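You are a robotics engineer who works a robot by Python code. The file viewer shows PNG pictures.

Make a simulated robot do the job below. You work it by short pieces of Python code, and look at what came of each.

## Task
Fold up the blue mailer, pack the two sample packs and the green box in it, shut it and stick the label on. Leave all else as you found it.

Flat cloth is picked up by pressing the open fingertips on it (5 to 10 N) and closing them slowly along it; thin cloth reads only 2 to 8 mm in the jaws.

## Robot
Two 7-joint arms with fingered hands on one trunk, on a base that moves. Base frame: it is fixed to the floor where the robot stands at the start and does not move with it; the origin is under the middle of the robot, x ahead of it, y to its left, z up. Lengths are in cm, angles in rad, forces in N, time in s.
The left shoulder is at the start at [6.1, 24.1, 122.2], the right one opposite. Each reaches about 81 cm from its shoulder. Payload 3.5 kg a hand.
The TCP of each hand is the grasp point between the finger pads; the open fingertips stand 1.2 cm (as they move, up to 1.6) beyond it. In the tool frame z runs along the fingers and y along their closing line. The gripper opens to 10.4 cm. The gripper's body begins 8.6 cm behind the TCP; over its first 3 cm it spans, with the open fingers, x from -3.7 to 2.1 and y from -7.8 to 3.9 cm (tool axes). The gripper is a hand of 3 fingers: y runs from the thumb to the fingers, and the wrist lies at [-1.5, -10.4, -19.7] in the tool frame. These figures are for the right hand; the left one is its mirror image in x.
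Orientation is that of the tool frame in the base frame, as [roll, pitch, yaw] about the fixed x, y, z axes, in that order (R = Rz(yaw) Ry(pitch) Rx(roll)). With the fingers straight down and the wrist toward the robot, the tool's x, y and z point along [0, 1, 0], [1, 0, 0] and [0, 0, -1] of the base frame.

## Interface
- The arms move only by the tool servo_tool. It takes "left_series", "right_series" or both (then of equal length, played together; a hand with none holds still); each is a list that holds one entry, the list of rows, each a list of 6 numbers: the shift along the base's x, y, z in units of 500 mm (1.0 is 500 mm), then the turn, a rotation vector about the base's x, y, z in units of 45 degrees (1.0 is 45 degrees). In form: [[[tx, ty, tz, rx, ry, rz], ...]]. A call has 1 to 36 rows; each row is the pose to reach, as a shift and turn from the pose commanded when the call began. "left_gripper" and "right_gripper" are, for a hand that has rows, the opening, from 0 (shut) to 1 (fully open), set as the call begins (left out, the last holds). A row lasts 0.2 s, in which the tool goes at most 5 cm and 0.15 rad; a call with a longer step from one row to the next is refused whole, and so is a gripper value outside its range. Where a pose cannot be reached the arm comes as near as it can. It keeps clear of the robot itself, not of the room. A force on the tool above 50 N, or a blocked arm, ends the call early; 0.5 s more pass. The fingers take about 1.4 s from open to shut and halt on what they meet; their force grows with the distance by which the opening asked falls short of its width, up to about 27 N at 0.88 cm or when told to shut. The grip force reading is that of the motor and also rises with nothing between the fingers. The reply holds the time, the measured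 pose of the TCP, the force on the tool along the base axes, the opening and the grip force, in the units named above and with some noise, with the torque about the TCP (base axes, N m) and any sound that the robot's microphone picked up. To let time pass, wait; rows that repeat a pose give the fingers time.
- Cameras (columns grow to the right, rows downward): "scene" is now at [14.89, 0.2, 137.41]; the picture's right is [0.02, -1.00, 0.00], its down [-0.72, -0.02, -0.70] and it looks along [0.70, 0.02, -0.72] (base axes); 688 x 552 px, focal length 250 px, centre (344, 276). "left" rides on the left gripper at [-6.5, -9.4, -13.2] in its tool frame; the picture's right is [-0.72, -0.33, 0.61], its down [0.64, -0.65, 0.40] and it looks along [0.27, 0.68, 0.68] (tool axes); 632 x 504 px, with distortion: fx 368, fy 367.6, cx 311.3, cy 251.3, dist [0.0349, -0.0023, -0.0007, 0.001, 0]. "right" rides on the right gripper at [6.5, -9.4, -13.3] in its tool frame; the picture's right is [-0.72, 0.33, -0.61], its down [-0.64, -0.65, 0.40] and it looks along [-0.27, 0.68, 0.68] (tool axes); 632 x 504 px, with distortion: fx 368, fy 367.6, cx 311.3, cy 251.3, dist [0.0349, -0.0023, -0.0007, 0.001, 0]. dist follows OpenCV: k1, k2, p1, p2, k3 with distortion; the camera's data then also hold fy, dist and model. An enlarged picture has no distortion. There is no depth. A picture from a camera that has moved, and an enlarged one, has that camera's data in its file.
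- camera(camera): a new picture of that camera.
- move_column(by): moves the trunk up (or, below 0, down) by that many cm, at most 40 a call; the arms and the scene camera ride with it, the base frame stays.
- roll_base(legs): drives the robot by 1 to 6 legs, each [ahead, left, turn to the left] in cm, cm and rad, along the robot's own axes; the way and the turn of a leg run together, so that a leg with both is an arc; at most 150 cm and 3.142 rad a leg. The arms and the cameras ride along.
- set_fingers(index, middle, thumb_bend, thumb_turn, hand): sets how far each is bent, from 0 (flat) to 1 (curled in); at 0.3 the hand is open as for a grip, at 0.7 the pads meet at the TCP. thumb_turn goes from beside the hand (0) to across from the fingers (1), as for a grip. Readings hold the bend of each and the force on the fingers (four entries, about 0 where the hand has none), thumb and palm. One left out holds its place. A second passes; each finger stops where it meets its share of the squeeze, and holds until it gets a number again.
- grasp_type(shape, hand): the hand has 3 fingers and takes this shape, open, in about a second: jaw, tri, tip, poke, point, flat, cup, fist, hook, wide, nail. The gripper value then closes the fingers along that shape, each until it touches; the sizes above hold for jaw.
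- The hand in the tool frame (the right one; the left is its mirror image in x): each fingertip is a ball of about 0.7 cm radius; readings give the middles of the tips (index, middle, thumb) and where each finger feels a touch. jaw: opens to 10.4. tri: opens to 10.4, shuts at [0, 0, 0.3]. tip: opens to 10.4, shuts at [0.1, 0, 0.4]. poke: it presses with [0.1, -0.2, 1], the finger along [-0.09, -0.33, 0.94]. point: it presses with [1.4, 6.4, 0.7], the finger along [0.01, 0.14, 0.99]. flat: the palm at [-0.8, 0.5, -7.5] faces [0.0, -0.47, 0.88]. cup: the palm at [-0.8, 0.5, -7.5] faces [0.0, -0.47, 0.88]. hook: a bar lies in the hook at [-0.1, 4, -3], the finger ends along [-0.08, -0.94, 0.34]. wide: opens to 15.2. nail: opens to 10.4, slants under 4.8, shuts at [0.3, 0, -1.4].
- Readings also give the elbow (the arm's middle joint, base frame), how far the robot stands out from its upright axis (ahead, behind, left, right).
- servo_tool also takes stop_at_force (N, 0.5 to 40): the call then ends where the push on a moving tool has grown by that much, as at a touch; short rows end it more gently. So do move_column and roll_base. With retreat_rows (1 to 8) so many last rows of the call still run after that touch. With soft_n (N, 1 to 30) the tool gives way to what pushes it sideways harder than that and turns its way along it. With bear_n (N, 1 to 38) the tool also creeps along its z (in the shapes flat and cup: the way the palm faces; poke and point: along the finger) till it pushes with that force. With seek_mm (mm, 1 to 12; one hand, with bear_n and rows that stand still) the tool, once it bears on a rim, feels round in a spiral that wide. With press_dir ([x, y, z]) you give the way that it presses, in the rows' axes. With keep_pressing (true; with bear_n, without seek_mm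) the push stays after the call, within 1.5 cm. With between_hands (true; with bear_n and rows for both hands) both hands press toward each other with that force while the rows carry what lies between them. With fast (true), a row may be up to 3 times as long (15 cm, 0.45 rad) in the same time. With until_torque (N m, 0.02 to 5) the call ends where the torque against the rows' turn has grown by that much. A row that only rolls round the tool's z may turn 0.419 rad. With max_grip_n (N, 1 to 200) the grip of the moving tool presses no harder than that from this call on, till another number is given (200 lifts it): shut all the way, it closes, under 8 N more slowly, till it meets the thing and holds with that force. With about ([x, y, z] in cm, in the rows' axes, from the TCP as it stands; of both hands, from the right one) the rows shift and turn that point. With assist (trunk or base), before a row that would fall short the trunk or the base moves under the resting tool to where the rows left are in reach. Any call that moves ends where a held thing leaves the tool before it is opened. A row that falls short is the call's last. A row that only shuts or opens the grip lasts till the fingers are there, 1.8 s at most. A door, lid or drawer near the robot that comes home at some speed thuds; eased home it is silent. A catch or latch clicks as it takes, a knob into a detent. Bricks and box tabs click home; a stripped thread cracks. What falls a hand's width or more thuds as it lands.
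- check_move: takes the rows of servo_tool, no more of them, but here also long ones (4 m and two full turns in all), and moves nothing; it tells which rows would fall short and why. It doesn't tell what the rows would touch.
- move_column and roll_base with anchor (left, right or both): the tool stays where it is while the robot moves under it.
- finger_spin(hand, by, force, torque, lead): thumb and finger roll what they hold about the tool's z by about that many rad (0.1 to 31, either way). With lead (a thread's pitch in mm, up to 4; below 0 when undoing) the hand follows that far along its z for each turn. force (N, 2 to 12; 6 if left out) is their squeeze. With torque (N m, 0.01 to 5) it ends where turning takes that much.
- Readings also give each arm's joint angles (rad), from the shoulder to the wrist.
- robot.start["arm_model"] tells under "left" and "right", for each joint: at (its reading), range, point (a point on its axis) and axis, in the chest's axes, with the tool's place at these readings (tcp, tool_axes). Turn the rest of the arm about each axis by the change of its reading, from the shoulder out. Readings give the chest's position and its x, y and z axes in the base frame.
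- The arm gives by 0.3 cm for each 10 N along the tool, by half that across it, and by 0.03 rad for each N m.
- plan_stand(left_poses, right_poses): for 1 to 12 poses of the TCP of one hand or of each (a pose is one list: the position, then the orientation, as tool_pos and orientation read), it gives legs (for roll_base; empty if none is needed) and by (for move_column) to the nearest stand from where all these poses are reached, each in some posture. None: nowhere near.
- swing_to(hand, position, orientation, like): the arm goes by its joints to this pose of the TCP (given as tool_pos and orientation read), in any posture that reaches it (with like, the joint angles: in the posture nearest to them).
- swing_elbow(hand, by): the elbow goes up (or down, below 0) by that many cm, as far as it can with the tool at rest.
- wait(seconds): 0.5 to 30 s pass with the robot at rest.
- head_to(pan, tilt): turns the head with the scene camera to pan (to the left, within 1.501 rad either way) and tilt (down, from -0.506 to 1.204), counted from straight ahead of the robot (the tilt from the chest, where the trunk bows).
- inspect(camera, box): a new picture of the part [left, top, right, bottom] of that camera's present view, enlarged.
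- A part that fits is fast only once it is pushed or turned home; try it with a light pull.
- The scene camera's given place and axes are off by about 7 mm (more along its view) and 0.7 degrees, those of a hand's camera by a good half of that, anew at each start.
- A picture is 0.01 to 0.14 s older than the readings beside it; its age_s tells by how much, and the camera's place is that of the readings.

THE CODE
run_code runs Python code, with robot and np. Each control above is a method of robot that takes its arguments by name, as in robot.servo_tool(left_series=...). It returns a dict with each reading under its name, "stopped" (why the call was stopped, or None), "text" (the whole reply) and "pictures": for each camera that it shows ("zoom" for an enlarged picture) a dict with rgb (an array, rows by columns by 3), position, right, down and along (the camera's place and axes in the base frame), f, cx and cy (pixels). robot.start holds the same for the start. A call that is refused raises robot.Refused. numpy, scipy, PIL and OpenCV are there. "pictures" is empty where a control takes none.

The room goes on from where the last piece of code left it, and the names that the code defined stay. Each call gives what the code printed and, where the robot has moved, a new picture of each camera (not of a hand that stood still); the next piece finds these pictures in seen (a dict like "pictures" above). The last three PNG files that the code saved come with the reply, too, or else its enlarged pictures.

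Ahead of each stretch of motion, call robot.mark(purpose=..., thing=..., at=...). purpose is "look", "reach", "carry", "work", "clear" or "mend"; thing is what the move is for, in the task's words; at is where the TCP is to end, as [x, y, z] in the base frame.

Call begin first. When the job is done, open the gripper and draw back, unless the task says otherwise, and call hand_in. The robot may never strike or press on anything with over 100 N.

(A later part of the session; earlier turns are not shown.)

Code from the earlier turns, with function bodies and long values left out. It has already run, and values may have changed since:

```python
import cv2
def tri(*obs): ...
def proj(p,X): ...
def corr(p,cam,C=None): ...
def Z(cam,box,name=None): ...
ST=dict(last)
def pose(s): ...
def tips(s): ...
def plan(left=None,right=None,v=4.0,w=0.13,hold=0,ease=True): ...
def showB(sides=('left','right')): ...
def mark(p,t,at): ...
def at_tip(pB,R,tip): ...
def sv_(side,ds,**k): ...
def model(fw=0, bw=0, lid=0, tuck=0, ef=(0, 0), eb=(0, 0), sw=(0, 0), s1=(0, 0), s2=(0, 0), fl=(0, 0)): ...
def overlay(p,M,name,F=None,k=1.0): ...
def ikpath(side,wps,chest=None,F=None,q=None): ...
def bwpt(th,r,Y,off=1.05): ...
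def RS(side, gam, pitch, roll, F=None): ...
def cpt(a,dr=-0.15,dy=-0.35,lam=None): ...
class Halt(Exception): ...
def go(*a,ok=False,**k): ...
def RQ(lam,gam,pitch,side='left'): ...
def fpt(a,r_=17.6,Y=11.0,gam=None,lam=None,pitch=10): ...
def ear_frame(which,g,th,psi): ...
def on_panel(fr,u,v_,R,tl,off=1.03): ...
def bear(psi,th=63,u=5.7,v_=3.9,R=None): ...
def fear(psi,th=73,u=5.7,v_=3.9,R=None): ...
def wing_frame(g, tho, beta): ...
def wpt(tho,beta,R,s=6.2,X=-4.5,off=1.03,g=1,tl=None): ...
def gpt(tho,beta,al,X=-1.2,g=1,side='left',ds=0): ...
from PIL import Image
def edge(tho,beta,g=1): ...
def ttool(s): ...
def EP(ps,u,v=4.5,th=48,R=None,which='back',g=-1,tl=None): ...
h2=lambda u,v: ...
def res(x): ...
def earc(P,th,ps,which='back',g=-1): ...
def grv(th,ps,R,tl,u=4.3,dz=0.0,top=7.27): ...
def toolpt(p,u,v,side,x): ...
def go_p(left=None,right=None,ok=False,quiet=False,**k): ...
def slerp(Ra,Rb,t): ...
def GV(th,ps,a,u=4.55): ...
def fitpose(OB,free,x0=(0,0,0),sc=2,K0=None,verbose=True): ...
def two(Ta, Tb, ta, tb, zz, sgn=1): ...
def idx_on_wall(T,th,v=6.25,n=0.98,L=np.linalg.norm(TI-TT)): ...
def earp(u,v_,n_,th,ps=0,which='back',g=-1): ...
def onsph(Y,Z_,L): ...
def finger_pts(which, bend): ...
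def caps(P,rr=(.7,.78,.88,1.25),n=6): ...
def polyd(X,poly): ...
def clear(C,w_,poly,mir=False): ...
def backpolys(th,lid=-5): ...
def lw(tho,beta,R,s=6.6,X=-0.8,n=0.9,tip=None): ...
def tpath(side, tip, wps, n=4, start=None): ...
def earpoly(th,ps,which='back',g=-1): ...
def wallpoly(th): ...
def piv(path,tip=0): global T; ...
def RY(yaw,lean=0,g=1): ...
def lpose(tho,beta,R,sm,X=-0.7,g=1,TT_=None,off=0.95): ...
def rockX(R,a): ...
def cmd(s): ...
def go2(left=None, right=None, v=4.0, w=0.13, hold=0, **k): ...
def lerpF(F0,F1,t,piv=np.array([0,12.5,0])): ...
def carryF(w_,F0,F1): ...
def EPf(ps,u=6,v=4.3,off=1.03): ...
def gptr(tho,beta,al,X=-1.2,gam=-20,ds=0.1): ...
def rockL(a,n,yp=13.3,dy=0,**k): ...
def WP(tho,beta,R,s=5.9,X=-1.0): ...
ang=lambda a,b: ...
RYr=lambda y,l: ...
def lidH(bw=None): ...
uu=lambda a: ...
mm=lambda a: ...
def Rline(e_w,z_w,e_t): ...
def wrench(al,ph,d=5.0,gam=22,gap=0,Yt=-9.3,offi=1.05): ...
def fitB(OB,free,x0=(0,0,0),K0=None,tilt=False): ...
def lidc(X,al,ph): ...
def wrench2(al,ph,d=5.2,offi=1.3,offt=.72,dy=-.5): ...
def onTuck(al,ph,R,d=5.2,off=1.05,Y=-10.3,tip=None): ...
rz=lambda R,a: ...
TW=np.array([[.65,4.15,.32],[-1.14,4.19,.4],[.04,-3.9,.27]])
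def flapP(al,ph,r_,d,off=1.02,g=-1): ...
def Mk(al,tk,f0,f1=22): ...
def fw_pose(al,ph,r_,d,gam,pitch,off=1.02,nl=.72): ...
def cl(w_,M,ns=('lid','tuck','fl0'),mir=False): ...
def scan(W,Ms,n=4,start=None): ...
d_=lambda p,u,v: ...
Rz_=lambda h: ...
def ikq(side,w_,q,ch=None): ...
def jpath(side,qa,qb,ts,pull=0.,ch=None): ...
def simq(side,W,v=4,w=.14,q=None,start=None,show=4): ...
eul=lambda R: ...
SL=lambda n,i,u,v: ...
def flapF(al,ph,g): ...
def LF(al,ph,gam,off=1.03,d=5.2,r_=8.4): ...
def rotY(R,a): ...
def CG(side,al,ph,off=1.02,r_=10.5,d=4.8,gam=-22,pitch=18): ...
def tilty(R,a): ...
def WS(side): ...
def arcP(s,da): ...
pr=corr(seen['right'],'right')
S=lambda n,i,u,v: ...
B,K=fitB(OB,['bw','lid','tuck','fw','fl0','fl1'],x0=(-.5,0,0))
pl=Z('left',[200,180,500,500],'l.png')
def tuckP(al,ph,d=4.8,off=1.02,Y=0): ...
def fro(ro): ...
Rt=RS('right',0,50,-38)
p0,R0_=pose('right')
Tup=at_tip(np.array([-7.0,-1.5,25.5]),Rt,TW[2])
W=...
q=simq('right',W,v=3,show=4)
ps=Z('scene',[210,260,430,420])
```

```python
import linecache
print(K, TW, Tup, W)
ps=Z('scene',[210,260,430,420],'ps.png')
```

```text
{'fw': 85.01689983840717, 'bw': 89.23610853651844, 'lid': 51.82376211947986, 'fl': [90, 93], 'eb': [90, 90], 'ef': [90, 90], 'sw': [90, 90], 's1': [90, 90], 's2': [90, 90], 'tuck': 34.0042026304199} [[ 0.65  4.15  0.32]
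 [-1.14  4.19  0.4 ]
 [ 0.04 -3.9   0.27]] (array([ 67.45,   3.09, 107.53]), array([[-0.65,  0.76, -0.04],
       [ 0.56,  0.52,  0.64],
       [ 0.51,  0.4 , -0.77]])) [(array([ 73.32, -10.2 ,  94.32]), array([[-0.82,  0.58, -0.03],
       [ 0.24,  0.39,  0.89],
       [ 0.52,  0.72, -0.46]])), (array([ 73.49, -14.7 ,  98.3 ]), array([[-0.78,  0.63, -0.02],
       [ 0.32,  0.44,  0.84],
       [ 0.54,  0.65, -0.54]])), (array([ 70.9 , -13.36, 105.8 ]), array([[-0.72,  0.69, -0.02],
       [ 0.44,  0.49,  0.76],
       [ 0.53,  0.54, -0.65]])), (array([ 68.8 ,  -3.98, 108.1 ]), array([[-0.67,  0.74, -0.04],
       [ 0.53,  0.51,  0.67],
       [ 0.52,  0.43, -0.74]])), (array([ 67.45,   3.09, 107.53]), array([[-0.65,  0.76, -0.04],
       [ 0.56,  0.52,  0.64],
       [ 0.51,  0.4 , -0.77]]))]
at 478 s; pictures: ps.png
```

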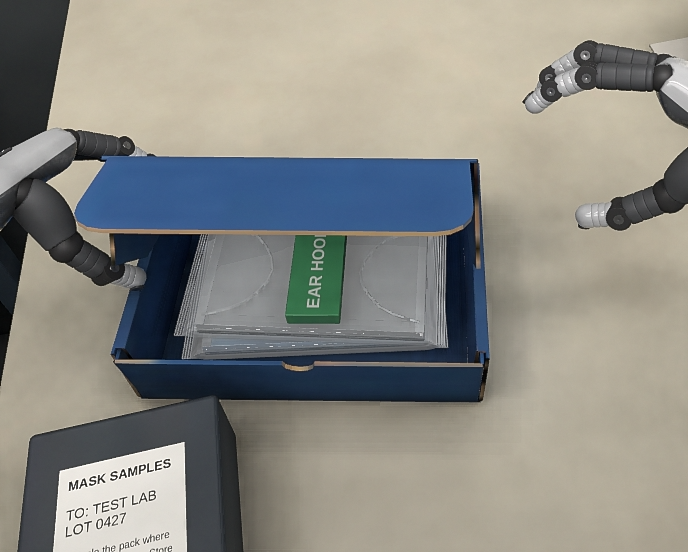

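```python
M=model(**K)
for n in('lid','tuck','fl0','fl1','fw'): print(n,M[n].round(1).tolist())
for al in(30,33,36,39):
    M=Mk(al,34,90,90); print(al,proj(ps,B.w(M['lid'])).round(0).tolist(),proj(ps,B.w(M['tuck'])).round(0).tolist())
p1=Z('scene',[225,285,285,375],'p1.png')
pl=robot.camera(camera='left')['pictures']['left']; Image.fromarray(pl['rgb']).save('pl.png')
pr=robot.camera(camera='right')['pictures']['right']; Image.fromarray(pr['rgb']).save('pr.png')
showB()
```

```text
lid [[8.2, -11.6, 7.8], [-4.2, -11.6, 17.9], [-4.2, 11.6, 17.9], [8.2, 11.6, 7.8]]
tuck [[-4.2, -11.2, 17.9], [-9.6, -11.2, 18.3], [-10.9, -10.6, 18.4], [-11.4, -9.3, 18.5], [-11.4, 9.3, 18.5], [-10.9, 10.6, 18.4], [-9.6, 11.2, 18.3], [-4.2, 11.2, 17.9]]
fl0 [[8.0, -11.6, 8.0], [6.7, -11.6, 7.0], [5.0, -11.6, 6.6], [2.5, -11.7, 6.5], [-1.4, -11.7, 6.9], [-6.0, -11.7, 10.7], [-3.7, -11.6, 17.4]]
fl1 [[8.0, 11.6, 8.0], [6.7, 11.6, 7.0], [5.0, 11.5, 6.6], [2.5, 11.4, 6.5], [-1.4, 11.3, 6.9], [-6.0, 11.3, 10.7], [-3.7, 11.6, 17.4]]
Traceback (most recent call last):
  File "code228", line 2, in <module>
    for n in('lid','tuck','fl0','fl1','fw'): print(n,M[n].round(1).tolist())
                                                     ~^^^
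KeyError: 'fw'
at 478 s; pictures: none, as the robot has not moved
```

```python
print(list(M))
for al in(30,33,36,39):
    M=Mk(al,34,90,90); print(al,proj(ps,B.w(M['lid'])).round(0).tolist(),proj(ps,B.w(M['tuck'])).round(0).tolist())
p1=Z('scene',[225,285,285,375],'p1.png')
pl=robot.camera(camera='left')['pictures']['left']; Image.fromarray(pl['rgb']).save('pl.png')
pr=robot.camera(camera='right')['pictures']['right']; Image.fromarray(pr['rgb']).save('pr.png')
showB()
```

```text
['base', 'front', 'back', 'lid', 'tuck', 'ef0', 'eb0', 'fl0', 'out0', 'in0', 'slot0-1', 'slot01', 'ef1', 'eb1', 'fl1', 'out1', 'in1', 'slot1-1', 'slot11']
30 [[463.0, 160.0], [477.0, 124.0], [103.0, 124.0], [179.0, 160.0]] [[469.0, 124.0], [475.0, 163.0], [466.0, 174.0], [442.0, 178.0], [95.0, 178.0], [75.0, 173.0], [75.0, 163.0], [111.0, 124.0]]
33 [[463.0, 160.0], [477.0, 138.0], [101.0, 137.0], [179.0, 160.0]] [[469.0, 138.0], [475.0, 183.0], [466.0, 195.0], [442.0, 200.0], [95.0, 199.0], [74.0, 194.0], [74.0, 182.0], [109.0, 137.0]]
36 [[463.0, 160.0], [477.0, 151.0], [100.0, 151.0], [179.0, 160.0]] [[469.0, 151.0], [475.0, 202.0], [466.0, 216.0], [442.0, 222.0], [95.0, 221.0], [74.0, 216.0], [74.0, 202.0], [109.0, 151.0]]
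39 [[463.0, 160.0], [477.0, 165.0], [100.0, 164.0], [179.0, 160.0]] [[469.0, 165.0], [475.0, 221.0], [466.0, 237.0], [442.0, 243.0], [95.0, 243.0], [75.0, 237.0], [74.0, 221.0], [108.0, 164.0]]
left B [ 1.42 13.29  8.63] tips [[5.69, 12.66, 8.65], [5.68, 14.16, 7.46], [-3.11, 12.59, 8.7]] F [-1.4, 4.8, 16.0] open 6.96 g 0.6 ff [9.5, 0.0, 0.0, 0.0, 8.8, 0.0] elb [33.62, 33.25, 97.68] q [0.106, 0.572, -0.072, 1.969, 0.906, -1.047, 0.565]
right B [  0.99 -17.81  17.92] tips [[3.24, -15.63, 20.64], [4.57, -16.3, 19.75], [-1.85, -19.19, 14.96]] F [-0.3, -0.1, -0.4] open 6.68 g 0.0 ff [0.0, 0.0, 0.0, 0.0, 0.0, 0.1] elb [44.06, -48.93, 100.96] q [0.393, 0.705, -0.508, 1.747, 2.161, -0.663, -0.826]
at 478 s; pictures: p1.png, pl.png, pr.png
```

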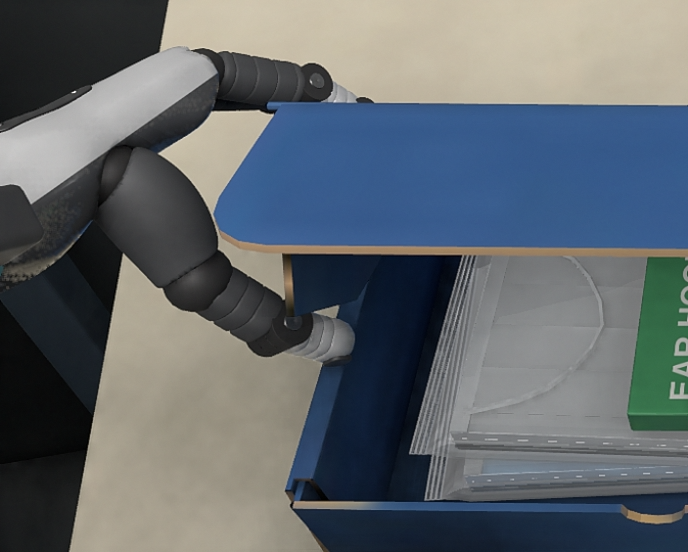

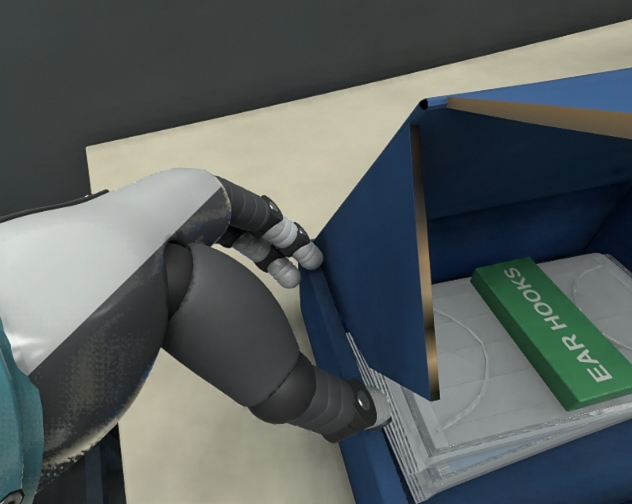

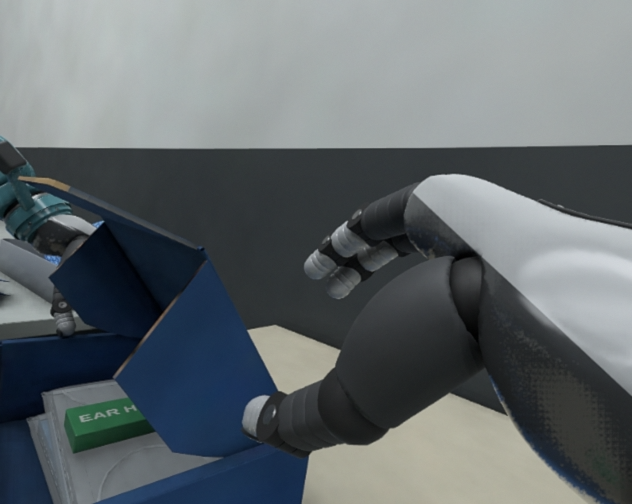

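```python
pl2=Z('left',[320,320,480,448],'pl2.png')
pr2=Z('right',[0,150,250,350],'pr2.png')
p2=Z('scene',[238,308,268,332],'p2.png')
```

```text
at 478 s; pictures: pl2.png, pr2.png, p2.png
```

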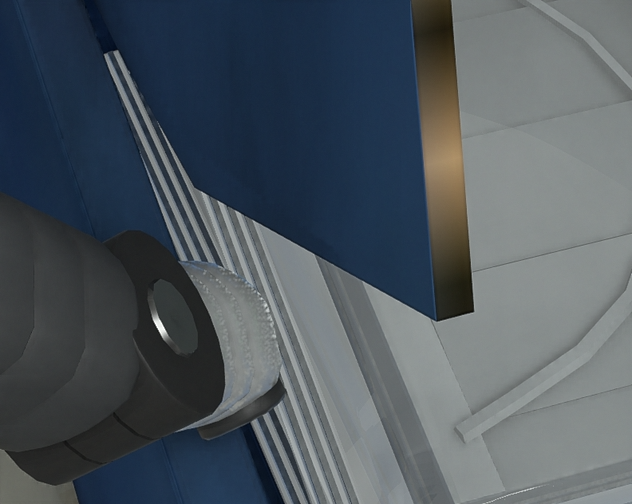

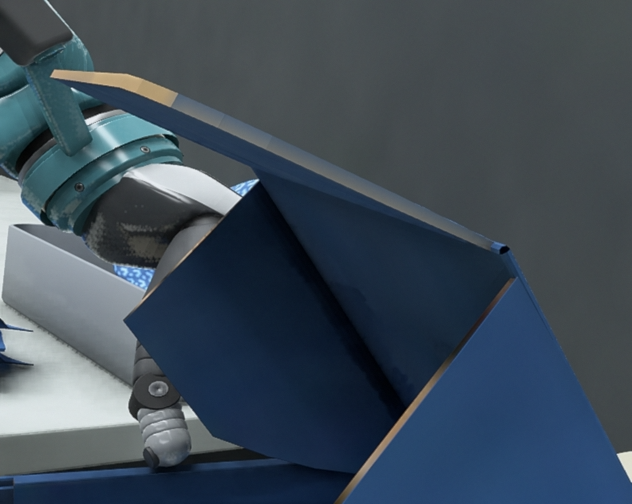

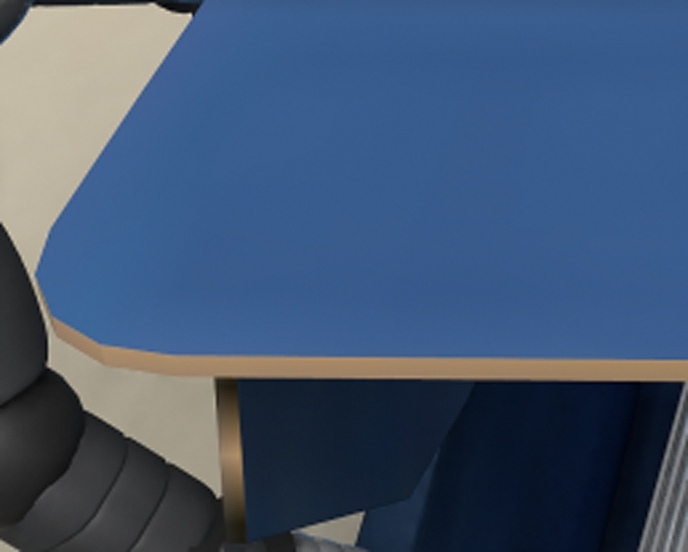

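```python
for nm,ob in dict(c5_inner=[(pl2,473,312),(pr2,125,319),(p2,246,541)],c4=[(pl2,205,184),(pr2,214,437),(p2,412,497)],c5_outer=[(pl2,438,320),(p2,224,541)]).items():
    X,e=tri(*ob); print(nm,B.b(X).round(2),e)
X,e=tri((pl2,232,335),(pr2,167,444),(p1,332,336)); print('thumb',B.b(X).round(2),e)
print(Mk(37.5,34,90,90)['fl1'].round(2))
K['lid']=37.5+90-K['bw']
```

```text
c5_inner [-4.95 11.63 14.02] [0.06, 0.24, 0.25]
c4 [-1.47 11.64  9.22] [0.1, 0.21, 0.24]
c5_outer [-4.95 11.89 13.76] [0.12, 0.12]
thumb [-2.97 12.08  9.03] [0.05, 0.11, 0.13]
[[ 8.02 11.65  8.04]
 [ 6.55 11.65  7.41]
 [ 4.83 11.65  7.35]
 [ 2.4  11.65  7.89]
 [-1.31 11.65  9.19]
 [-4.96 11.65 13.95]
 [-1.11 11.65 19.94]]
at 478 s; pictures: none, as the robot has not moved
```

```python
PATH=[(37.5,34),(46,50),(51,65),(54,80),(56,92),(58,103)]
for a,ph in PATH:
    w_=at_tip(tuckP(a,ph),Rt,TW[2]); print(a,ph,B.b(w_[0]+TW@Rt.T).round(1).tolist(),cl(w_,Mk(a,ph,90,90)))
Wr=W[2:4]+[at_tip(tuckP(37.5,34,off=3.0),Rt,TW[2])]
scan(Wr,Mk(37.5,34,90,90))
pL,RL=pose('left')
Wl=[(pL+[0,0,.7],RL),(pL+B.R@[0,.35,.7],RL),(pL+B.R@[0,.35,.55],RL)]
print(cmd('left')[0]-pL)
```

```text
37.5 34 [[0.2, 4.2, 26.4], [1.3, 3.2, 25.5], [-5.8, 0.0, 23.0]] {'lid': [5.4, 4.9, 4.0, 6.6], 'tuck': [5.4, 4.9, 0.2, 1.3], 'fl0': [14.1, 12.7, 10.1, 10.0]}
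46 50 [[-2.2, 4.2, 22.9], [-1.1, 3.2, 21.9], [-8.2, 0.0, 19.4]] {'lid': [3.3, 2.9, 4.0, 6.1], 'tuck': [3.3, 2.9, 0.2, 2.2], 'fl0': [12.6, 11.1, 9.2, 9.0]}
51 65 [[-3.0, 4.2, 20.1], [-1.9, 3.2, 19.2], [-9.0, 0.0, 16.7]] {'lid': [1.7, 1.7, 4.0, 5.0], 'tuck': [1.7, 1.8, 0.2, 2.7], 'fl0': [11.4, 9.9, 8.3, 7.5]}
54 80 [[-2.9, 4.2, 18.1], [-1.8, 3.2, 17.1], [-8.9, 0.0, 14.6]] {'lid': [0.9, 0.8, 3.8, 3.8], 'tuck': [1.2, 2.1, 0.2, 2.8], 'fl0': [10.5, 9.1, 7.3, 6.2]}
56 92 [[-2.5, 4.2, 16.7], [-1.4, 3.2, 15.7], [-8.5, 0.0, 13.2]] {'lid': [0.5, 0.4, 2.7, 2.8], 'tuck': [1.7, 3.0, 0.2, 2.6], 'fl0': [10.0, 8.7, 6.5, 5.2]}
58 103 [[-1.9, 4.2, 15.5], [-0.8, 3.2, 14.6], [-7.9, 0.0, 12.1]] {'lid': [0.3, 0.1, 1.7, 1.8], 'tuck': [2.5, 3.7, 0.2, 1.7], 'fl0': [9.7, 8.6, 5.8, 4.4]}
0 [[1.0, -14.1, 27.9], [2.3, -14.9, 26.9], [-4.3, -18.0, 23.3]] {'lid': [5.0, 5.8, 6.1, 10.7], 'tuck': [5.4, 6.4, 6.2, 10.3], 'fl0': [5.0, 5.8, 6.1, 10.6]}
1 [[-0.2, -4.5, 29.7], [1.0, -5.4, 28.7], [-6.0, -8.6, 25.9]] {'lid': [7.3, 6.9, 4.9, 8.4], 'tuck': [7.3, 7.0, 2.4, 4.5], 'fl0': [7.7, 7.2, 5.5, 9.1]}
2 [[0.8, 4.2, 28.3], [2.0, 3.2, 27.4], [-5.1, 0.0, 24.9]] {'lid': [7.3, 6.9, 4.8, 7.4], 'tuck': [7.3, 6.9, 2.1, 3.2], 'fl0': [12.5, 11.3, 8.2, 9.1]}
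[ 0.03 -0.1  -0.72]
at 478 s; pictures: none, as the robot has not moved
```

```python
Wl=[(pL+[0,0,.8],RL),(pL+B.R@[0,.35,.9],RL)]
mark('reach','tuck flap of the mailer',Wr[-1][0])
r=go2(left=Wl,right=Wr,v=3.0)
mark('work','hold the mailer down by its left wall',pose('left')[0]-[0,0,.9])
r=sv_('left',[[0,0,-.35],[0,0,-.7],[0,0,-1.0],[0,0,-1.2],[0,0,-1.2],[0,0,-1.2]],bear_n=15,press_dir=[0,0,-1],keep_pressing=True); showB(['right'])
ps=Z('scene',[210,240,430,400],'ps.png')
```

```text
STOPPED stopped in row 6 (left hand): the held thing left the tool; the commanded pose is now the measured one
  > left joints allow a turn about the tool's z of: [3.316, -2.443]
  > right joints allow a turn about the tool's z of: [0.0, 0.0]
  > stopped in row 6 (left hand): the held thing left the tool; the commanded pose is now the measured one
left B [ 1.3  13.09  8.87] tips [[5.62, 12.68, 8.69], [5.55, 13.97, 7.67], [-3.09, 12.66, 8.92]] F [0.2, 0.2, 0.1] open 7.08 g 0.0 ff [0.0, 0.0, 0.0, 0.1, 0.0, 0.0] elb [33.81, 33.59, 97.77] q [0.108, 0.574, -0.073, 1.983, 0.897, -1.065, 0.581]
right B [ -2.09 -14.89  26.22] tips [[0.48, -12.39, 28.29], [1.7, -13.29, 27.45], [-5.24, -16.61, 23.81]] F [-0.4, 0.5, -0.1] open 6.66 g 0.0 ff [0.1, 0.1, 0.0, 0.0, 0.0, 0.1] elb [48.45, -54.8, 111.0] q [0.829, 1.005, -0.916, 2.166, 1.457, -0.405, 0.272]
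Traceback (most recent call last):
  File "code234", line 3, in <module>
    r=go2(left=Wl,right=Wr,v=3.0)
  File "code134", line 12, in go2
    if r.get('stopped'): raise Halt(r['stopped'])
                         ^^^^^^^^^^^^^^^^^^^^^^^^
Halt: stopped in row 6 (left hand): the held thing left the tool; the commanded pose is now the measured one
at 480 s; pictures: scene, right
```

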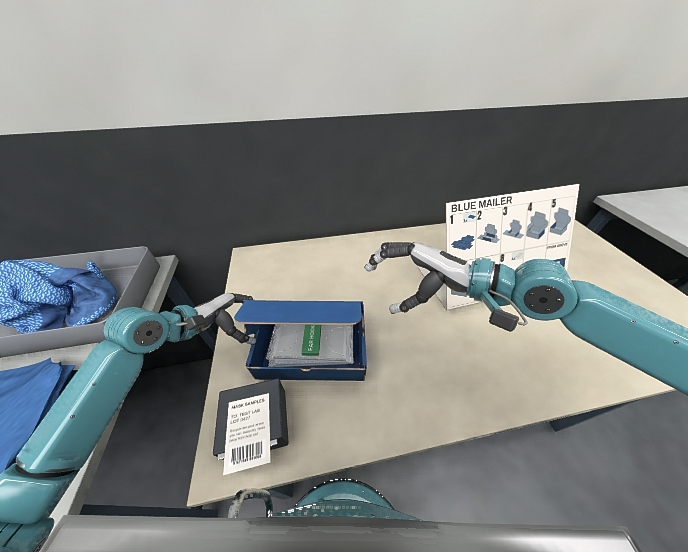

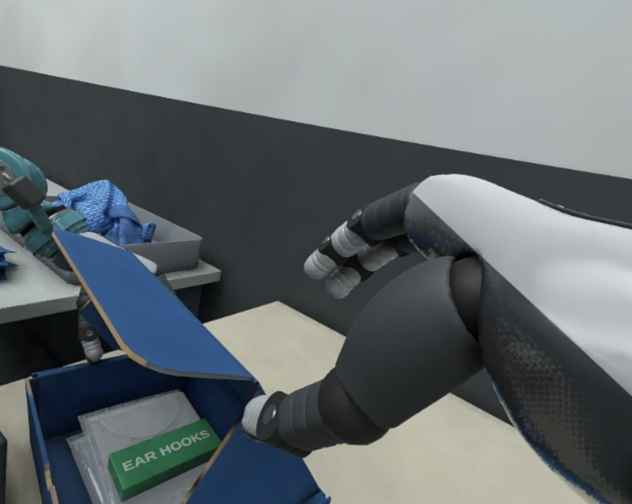

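```python
pL,RL=pose('left')
Wl=[(pL+B.R@[0,.1,.4],RL),(pL+B.R@[0,.27,.45],RL)]
mark('reach','tuck flap of the mailer',Wr[-1][0])
r=go(left=Wl,right=Wr[1:],v=3.0)
mark('work','hold the mailer down by its left wall',pose('left')[0]-[0,0,.7])
r=sv_('left',[[0,0,-.35],[0,0,-.7],[0,0,-1.0],[0,0,-1.1],[0,0,-1.1],[0,0,-1.1]],bear_n=15,press_dir=[0,0,-1],keep_pressing=True); showB(['right'])
ps=Z('scene',[210,240,430,400],'ps.png')
pl2=Z('left',[220,160,520,480],'pl2.png')
```

```text
> left joints allow a turn about the tool's z of: [3.316, -2.443]
  > right joints allow a turn about the tool's z of: [2.269, -0.524]
left B [ 1.33 13.45  9.36] tips [[5.66, 13.04, 9.18], [5.58, 14.33, 8.16], [-3.06, 13.01, 9.41]] F [-0.8, -0.6, 0.5] open 7.08 g 0.1 ff [0.0, 0.0, 0.1, 0.0, 0.0, 0.0] elb [33.54, 33.58, 98.33] q [0.11, 0.585, -0.065, 1.993, 0.908, -1.075, 0.585]
right B [-1.85  1.68 26.62] tips [[1.0, 4.24, 28.21], [2.1, 3.19, 27.38], [-5.15, -0.1, 24.77]] F [-0.3, 0.2, -0.4] open 6.66 g 0.0 ff [0.1, 0.0, 0.1, 0.0, 0.0, 0.0] elb [56.53, -38.91, 105.25] q [0.942, 0.377, -0.995, 2.073, 0.681, -0.918, 0.916]
  > left joints allow a turn about the tool's z of: [3.142, -2.443]
left B [ 1.53 13.69  8.44] tips [[5.93, 13.28, 8.25], [5.76, 14.55, 7.18], [-3.04, 13.0, 8.59]] F [-0.1, 2.2, 17.7] open 7.17 g 0.1 ff [1.1, 0.1, 0.0, 0.0, 16.7, 0.0] elb [33.62, 33.7, 97.99] q [0.112, 0.583, -0.072, 1.953, 0.927, -1.058, 0.565]
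touch [[-0.4, 4.75, 1.07], None, [0.24, -5.04, 1.1]]
right B [-1.96  1.57 26.84] tips [[0.89, 4.13, 28.43], [1.99, 3.08, 27.6], [-5.25, -0.21, 24.99]] F [0.4, -0.3, -0.4] open 6.66 g 0.1 ff [0.1, 0.0, 0.0, 0.0, 0.1, 0.0] elb [56.53, -38.91, 105.25] q [0.941, 0.377, -0.995, 2.073, 0.679, -0.918, 0.916]
at 484 s; pictures: scene, right, left, ps.png, pl2.png
```

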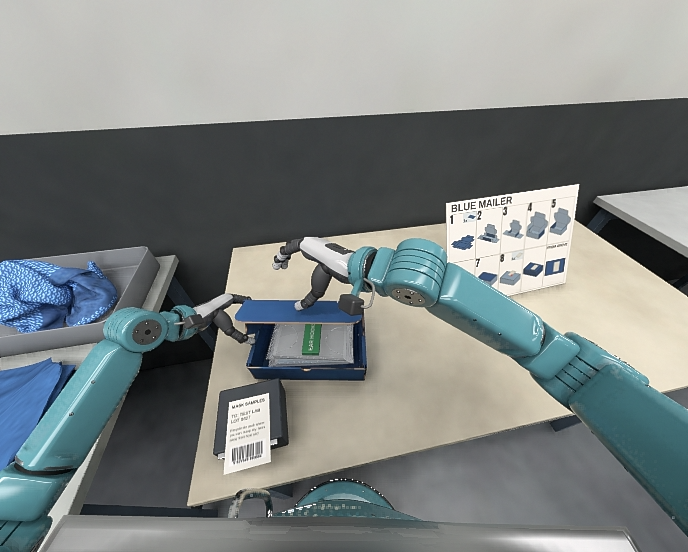

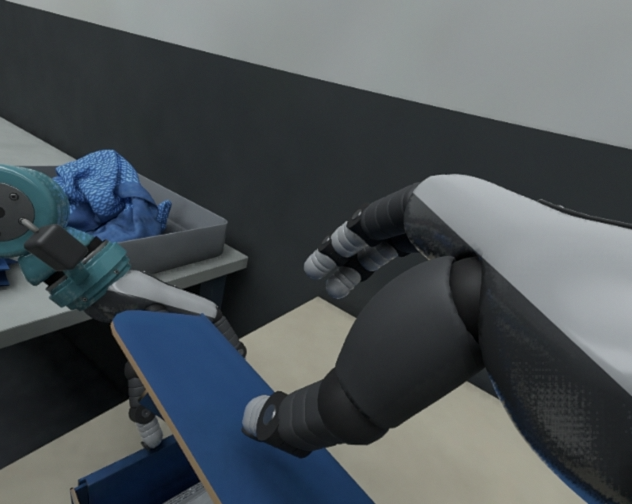

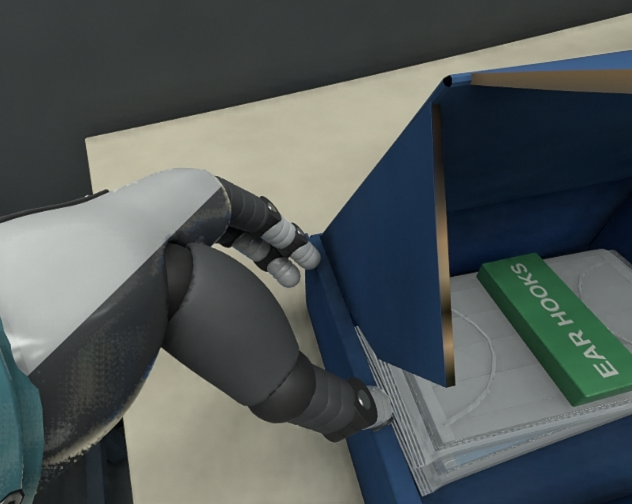

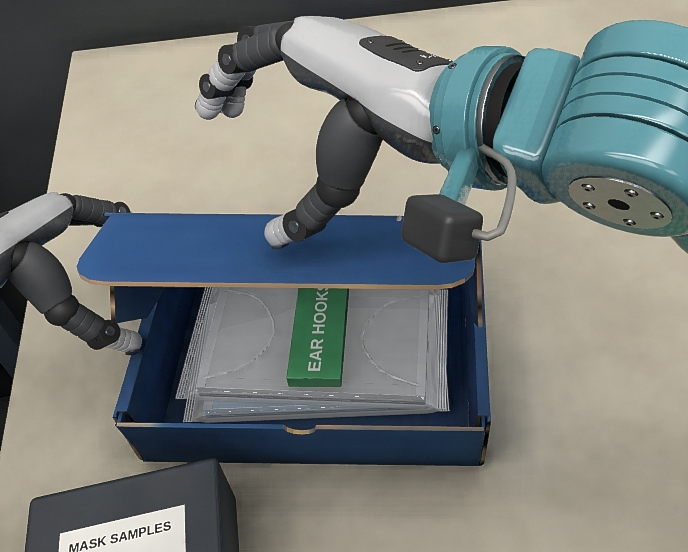

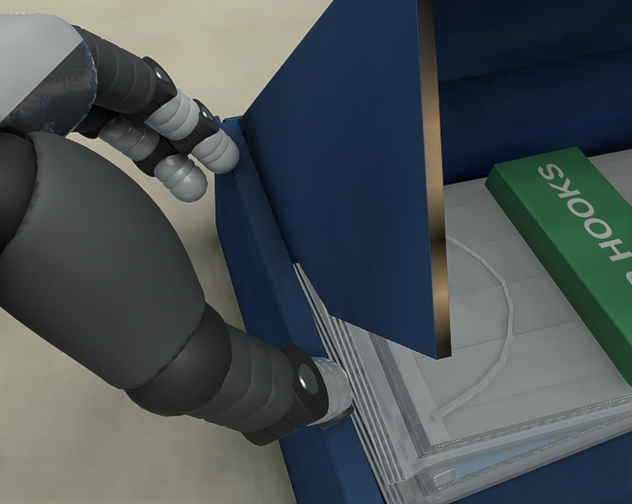

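```python
Wt=[at_tip(tuckP(a,ph,4.9),Rt,TW[2]) for a,ph in[(36.3,34),(41,41),(46,50),(51,65),(54,80)]]
mark('work','fold the tuck flap of the mailer',Wt[-1][0])
r=go(right=Wt,v=1.3); showB(['left']); print(ST['right_touch'])
ps=Z('scene',[210,260,430,420],'ps.png')
```

```text
> right joints allow a turn about the tool's z of: [1.222, -4.538]
right B [-6.07  1.65 15.96] tips [[-3.2, 4.2, 17.51], [-2.11, 3.13, 16.7], [-9.43, -0.15, 14.03]] F [-0.6, -0.2, 2.6] open 6.72 g 0.1 ff [0.0, 0.0, 0.0, 0.0, 1.6, 0.0] elb [50.54, -40.29, 99.89] q [0.677, 0.422, -1.101, 2.07, 0.408, -0.742, 0.916]
left B [ 1.23 13.6   7.49] tips [[5.64, 13.2, 7.36], [5.48, 14.48, 6.3], [-3.11, 13.22, 7.34]] F [-0.5, 1.4, -0.7] open 7.34 g 0.1 ff [0.0, 0.0, 0.1, 0.1, 0.7, 0.0] elb [33.22, 33.27, 97.97] q [0.087, 0.574, -0.073, 1.953, 0.909, -1.025, 0.543]
[None, None, [-0.57, -4.72, 1.11]]
at 486 s; pictures: scene, right, left, ps.png
```

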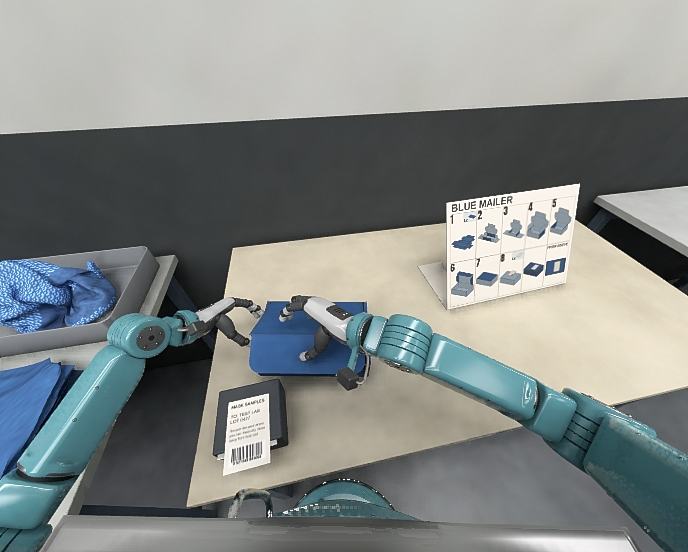

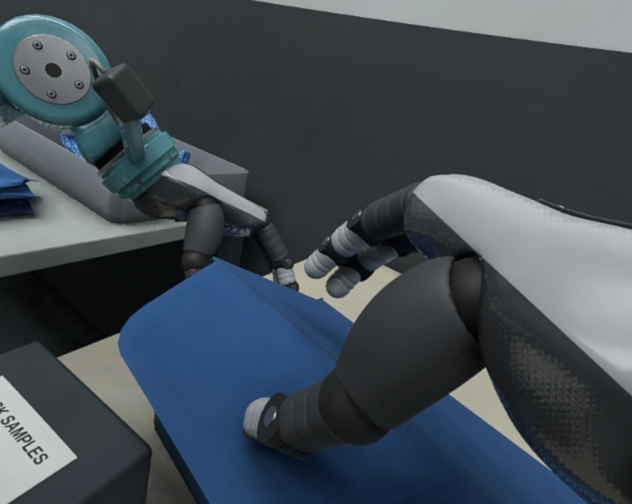

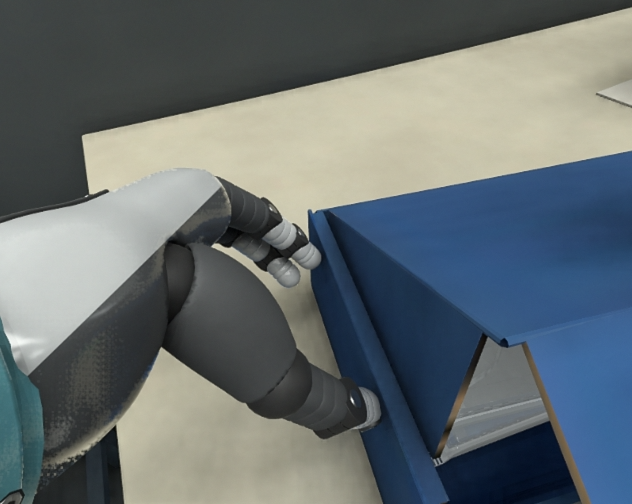

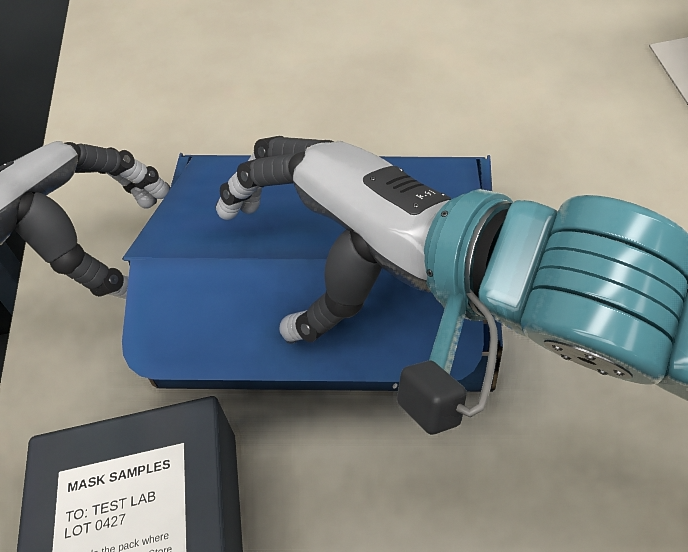

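```python
M=Mk(58,65,90,90)
for n in('front','back','out0','out1','in1'): print(n,M[n].round(1).tolist())
ps=Z('scene',[235,285,385,405],'ps.png')
pl=corr(robot.camera(camera='left')['pictures']['left'],'left'); pl['hand']=1
pr=corr(robot.camera(camera='right')['pictures']['right'],'right'); pr['hand']=1
Image.fromarray(cv2.resize(ps['rgb'],None,fx=2,fy=2,interpolation=cv2.INTER_CUBIC)).save('ps2.png')
overlay(ps,{k:M[k] for k in('base','front','back','lid','tuck','out0','out1')},'o.png',k=2)
```

```text
front [[-8.1, -12.4, 0.0], [-8.8, -12.4, 7.6], [-8.8, -1.1, 7.6], [-8.7, 0.0, 6.6], [-8.8, 1.1, 7.6], [-8.8, 12.4, 7.6], [-8.1, 12.4, 0.0]]
back [[8.1, -12.4, 0.0], [8.2, -12.4, 7.8], [8.2, 12.4, 7.8], [8.1, 12.4, 0.0]]
out0 [[-8.2, -12.7, 0.0], [-8.2, -12.7, 7.9], [8.2, -12.7, 7.9], [8.2, -12.7, 0.0]]
out1 [[-8.2, 12.7, 0.0], [-8.2, 12.7, 7.9], [8.2, 12.7, 7.9], [8.2, 12.7, 0.0]]
in1 [[-7.8, 12.1, 7.9], [-7.5, 12.0, 0.3], [7.5, 12.0, 0.3], [7.8, 12.1, 7.9]]
at 487 s; pictures: ps.png, ps2.png, o.png
```

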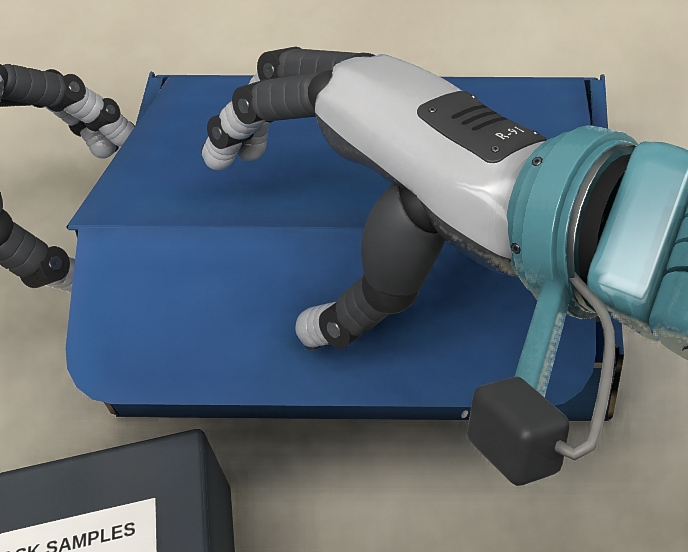

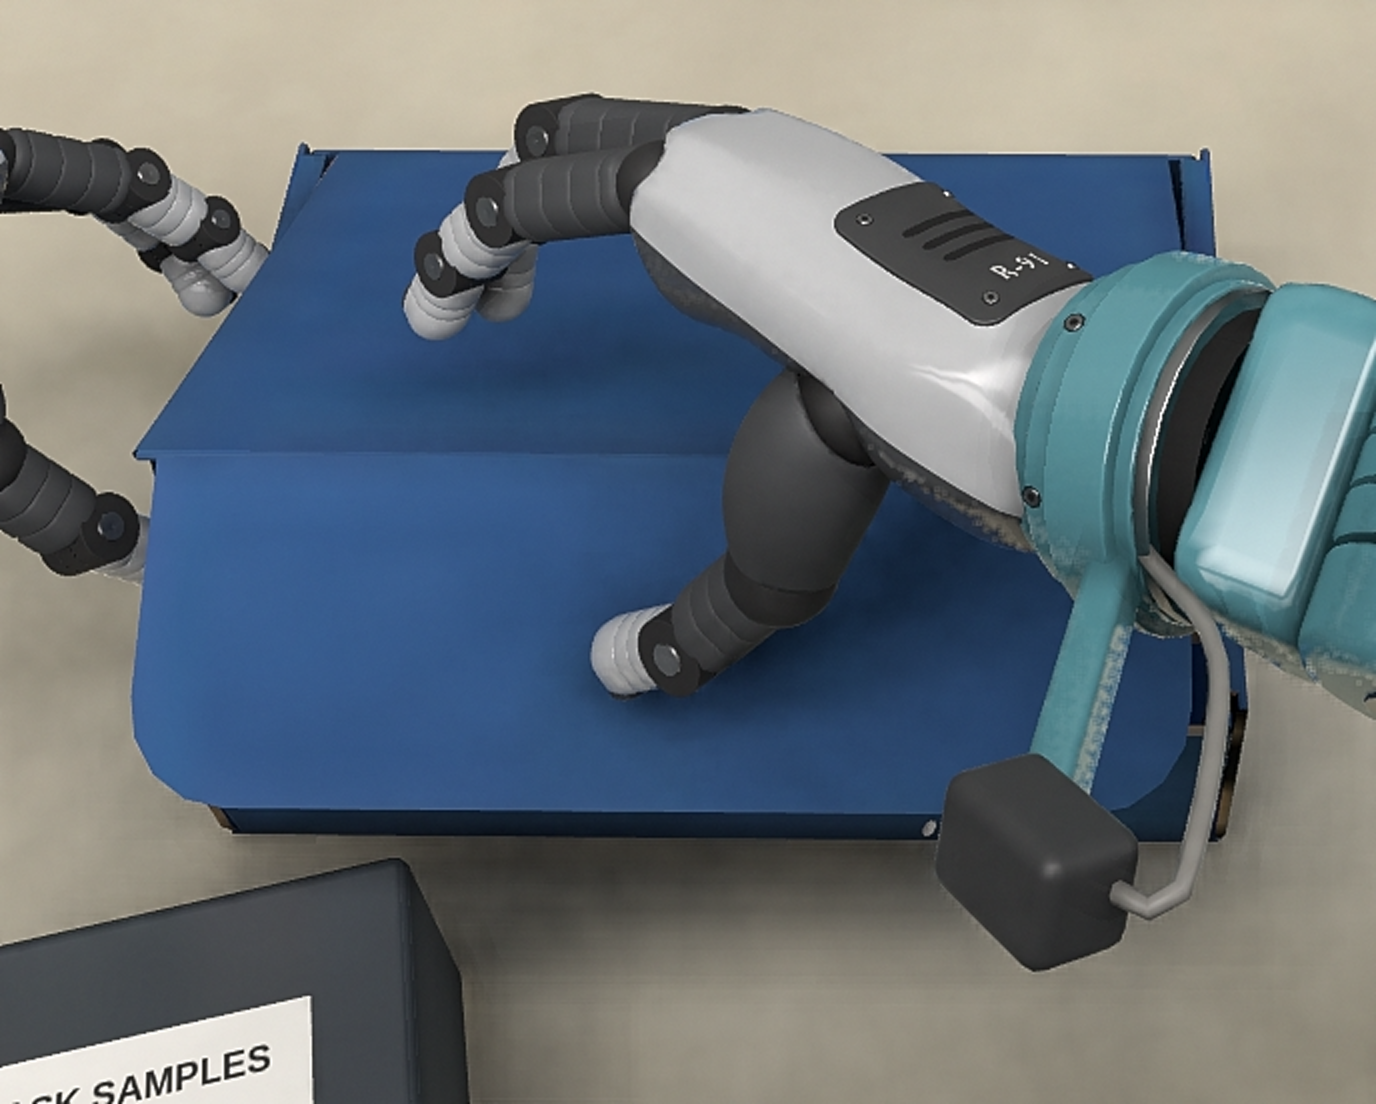

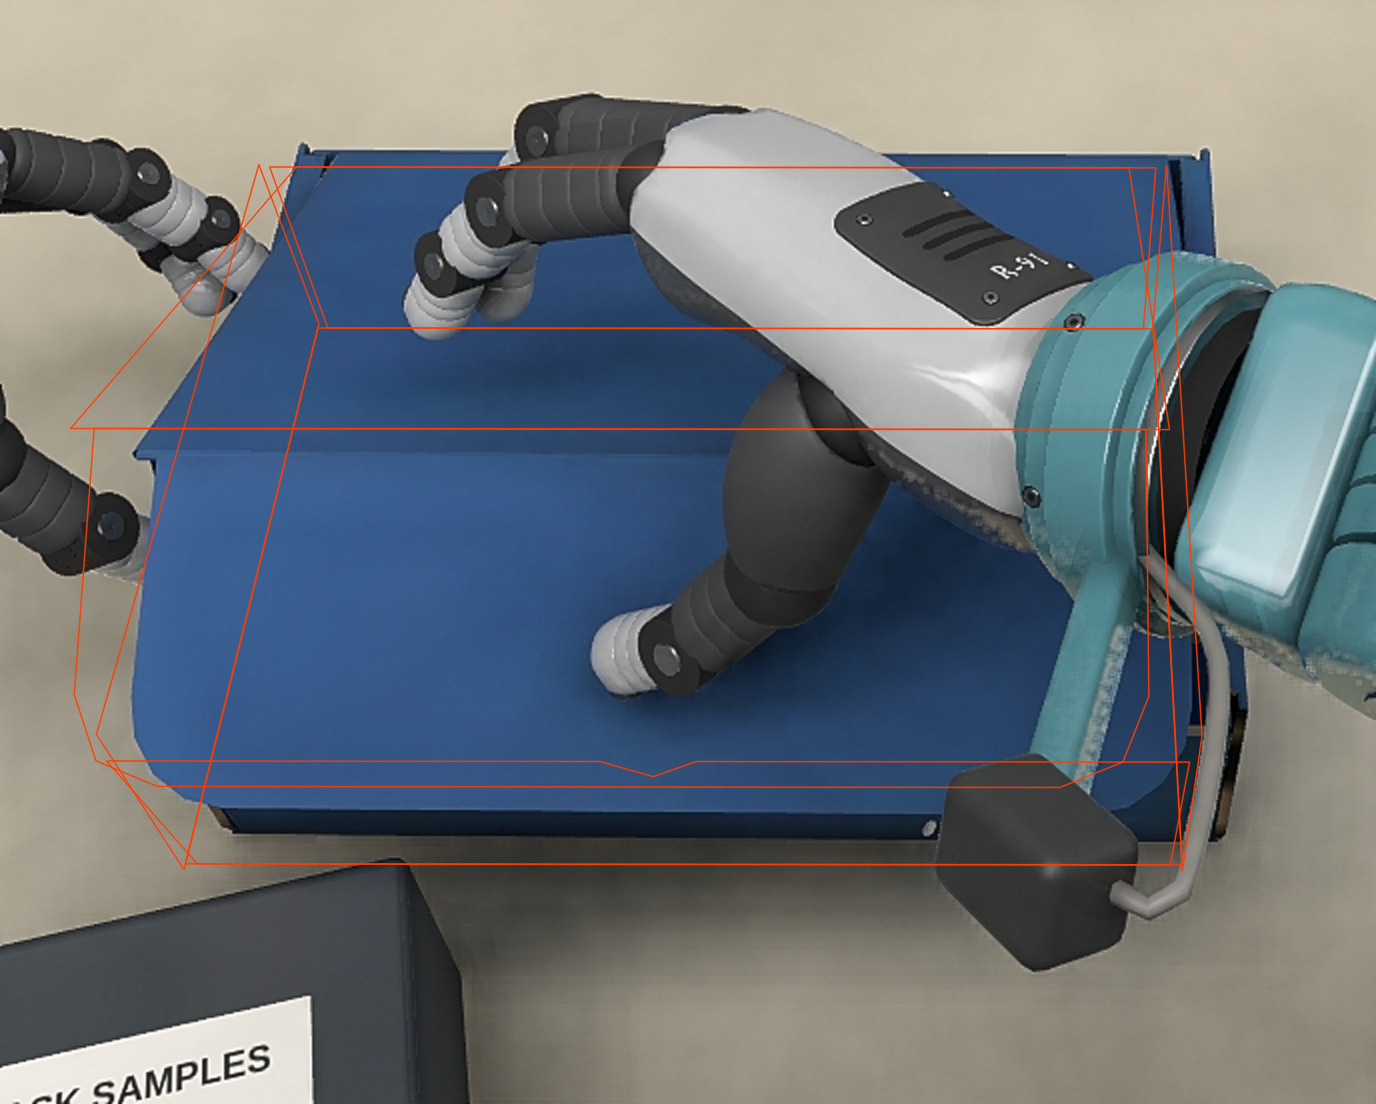

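```python
K.update(lid=62,tuck=55)
o2=lambda n,i,u,v:(ps,n,i,(u+.5)/2-.5,(v+.5)/2-.5)
OB=[o2('out1',2,303,146),o2('out0',2,1205,150),o2('front',6,236,834),o2('front',0,1215,841),o2('lid',2,135,455),o2('lid',3,338,153),o2('lid',0,1167,157),o2('tuck',7,157,460),o2('tuck',4,208,804),o2('tuck',5,153,778),o2('tuck',3,1120,809),o2('tuck',2,1162,783),
 (pl,'lid',2,505,345),(pl,'lid',3,326,210),(pl,'out1',2,311,211),(pl,'tuck',7,524,345),(pr,'lid',2,215,260),(pr,'tuck',6,135,318),(pr,'tuck',5,120,334),(pr,'tuck',4,119,349)]
B2,K2=fitB(OB,['lid','tuck','bw'])
print(B2.o,np.degrees(B2.h),K2['lid']+K2['bw']-90)
print('R',B2.b(tips('right')).round(2),'L',B2.b(tips('left')).round(2))
M=model(**K2)
overlay(ps,{k:M[k] for k in('base','front','back','lid','tuck','out0','out1')},'o.png',F=B2,k=2)
overlay(pl,{k:M[k] for k in('base','front','back','lid','tuck','out1','in1','fl1')},'o2.png',F=B2,k=2)
print(M['tuck'].round(1))
```

```text
shift [ 0.63 -0.96 -0.3 ] tilt 0.0 {'lid': 66.3, 'tuck': 55.7, 'bw': 87.2} res [1.8, 2.1, 2.0, 5.2, 1.8, 6.8, 7.0, 4.1, 1.9, 1.3, 9.1, 2.0, 6.3, 4.3, 2.9, 8.2, 1.1, 0.6, 1.8, 4.0]
[72.05  2.28 80.3 ] 3.3453148872582683 63.434181561255855
R [[ -3.86   5.14  17.51]
 [ -2.76   4.08  16.7 ]
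 [-10.07   0.77  14.03]] L [[ 4.93 14.19  7.36]
 [ 4.77 15.47  6.3 ]
 [-3.82 14.17  7.34]]
[[ -5.8 -11.1  14.9]
 [-10.5 -11.1  12.3]
 [-11.7 -10.6  11.7]
 [-12.1  -9.3  11.4]
 [-12.1   9.3  11.4]
 [-11.7  10.6  11.7]
 [-10.5  11.1  12.3]
 [ -5.8  11.1  14.9]]
at 487 s; pictures: o.png, o2.png
```

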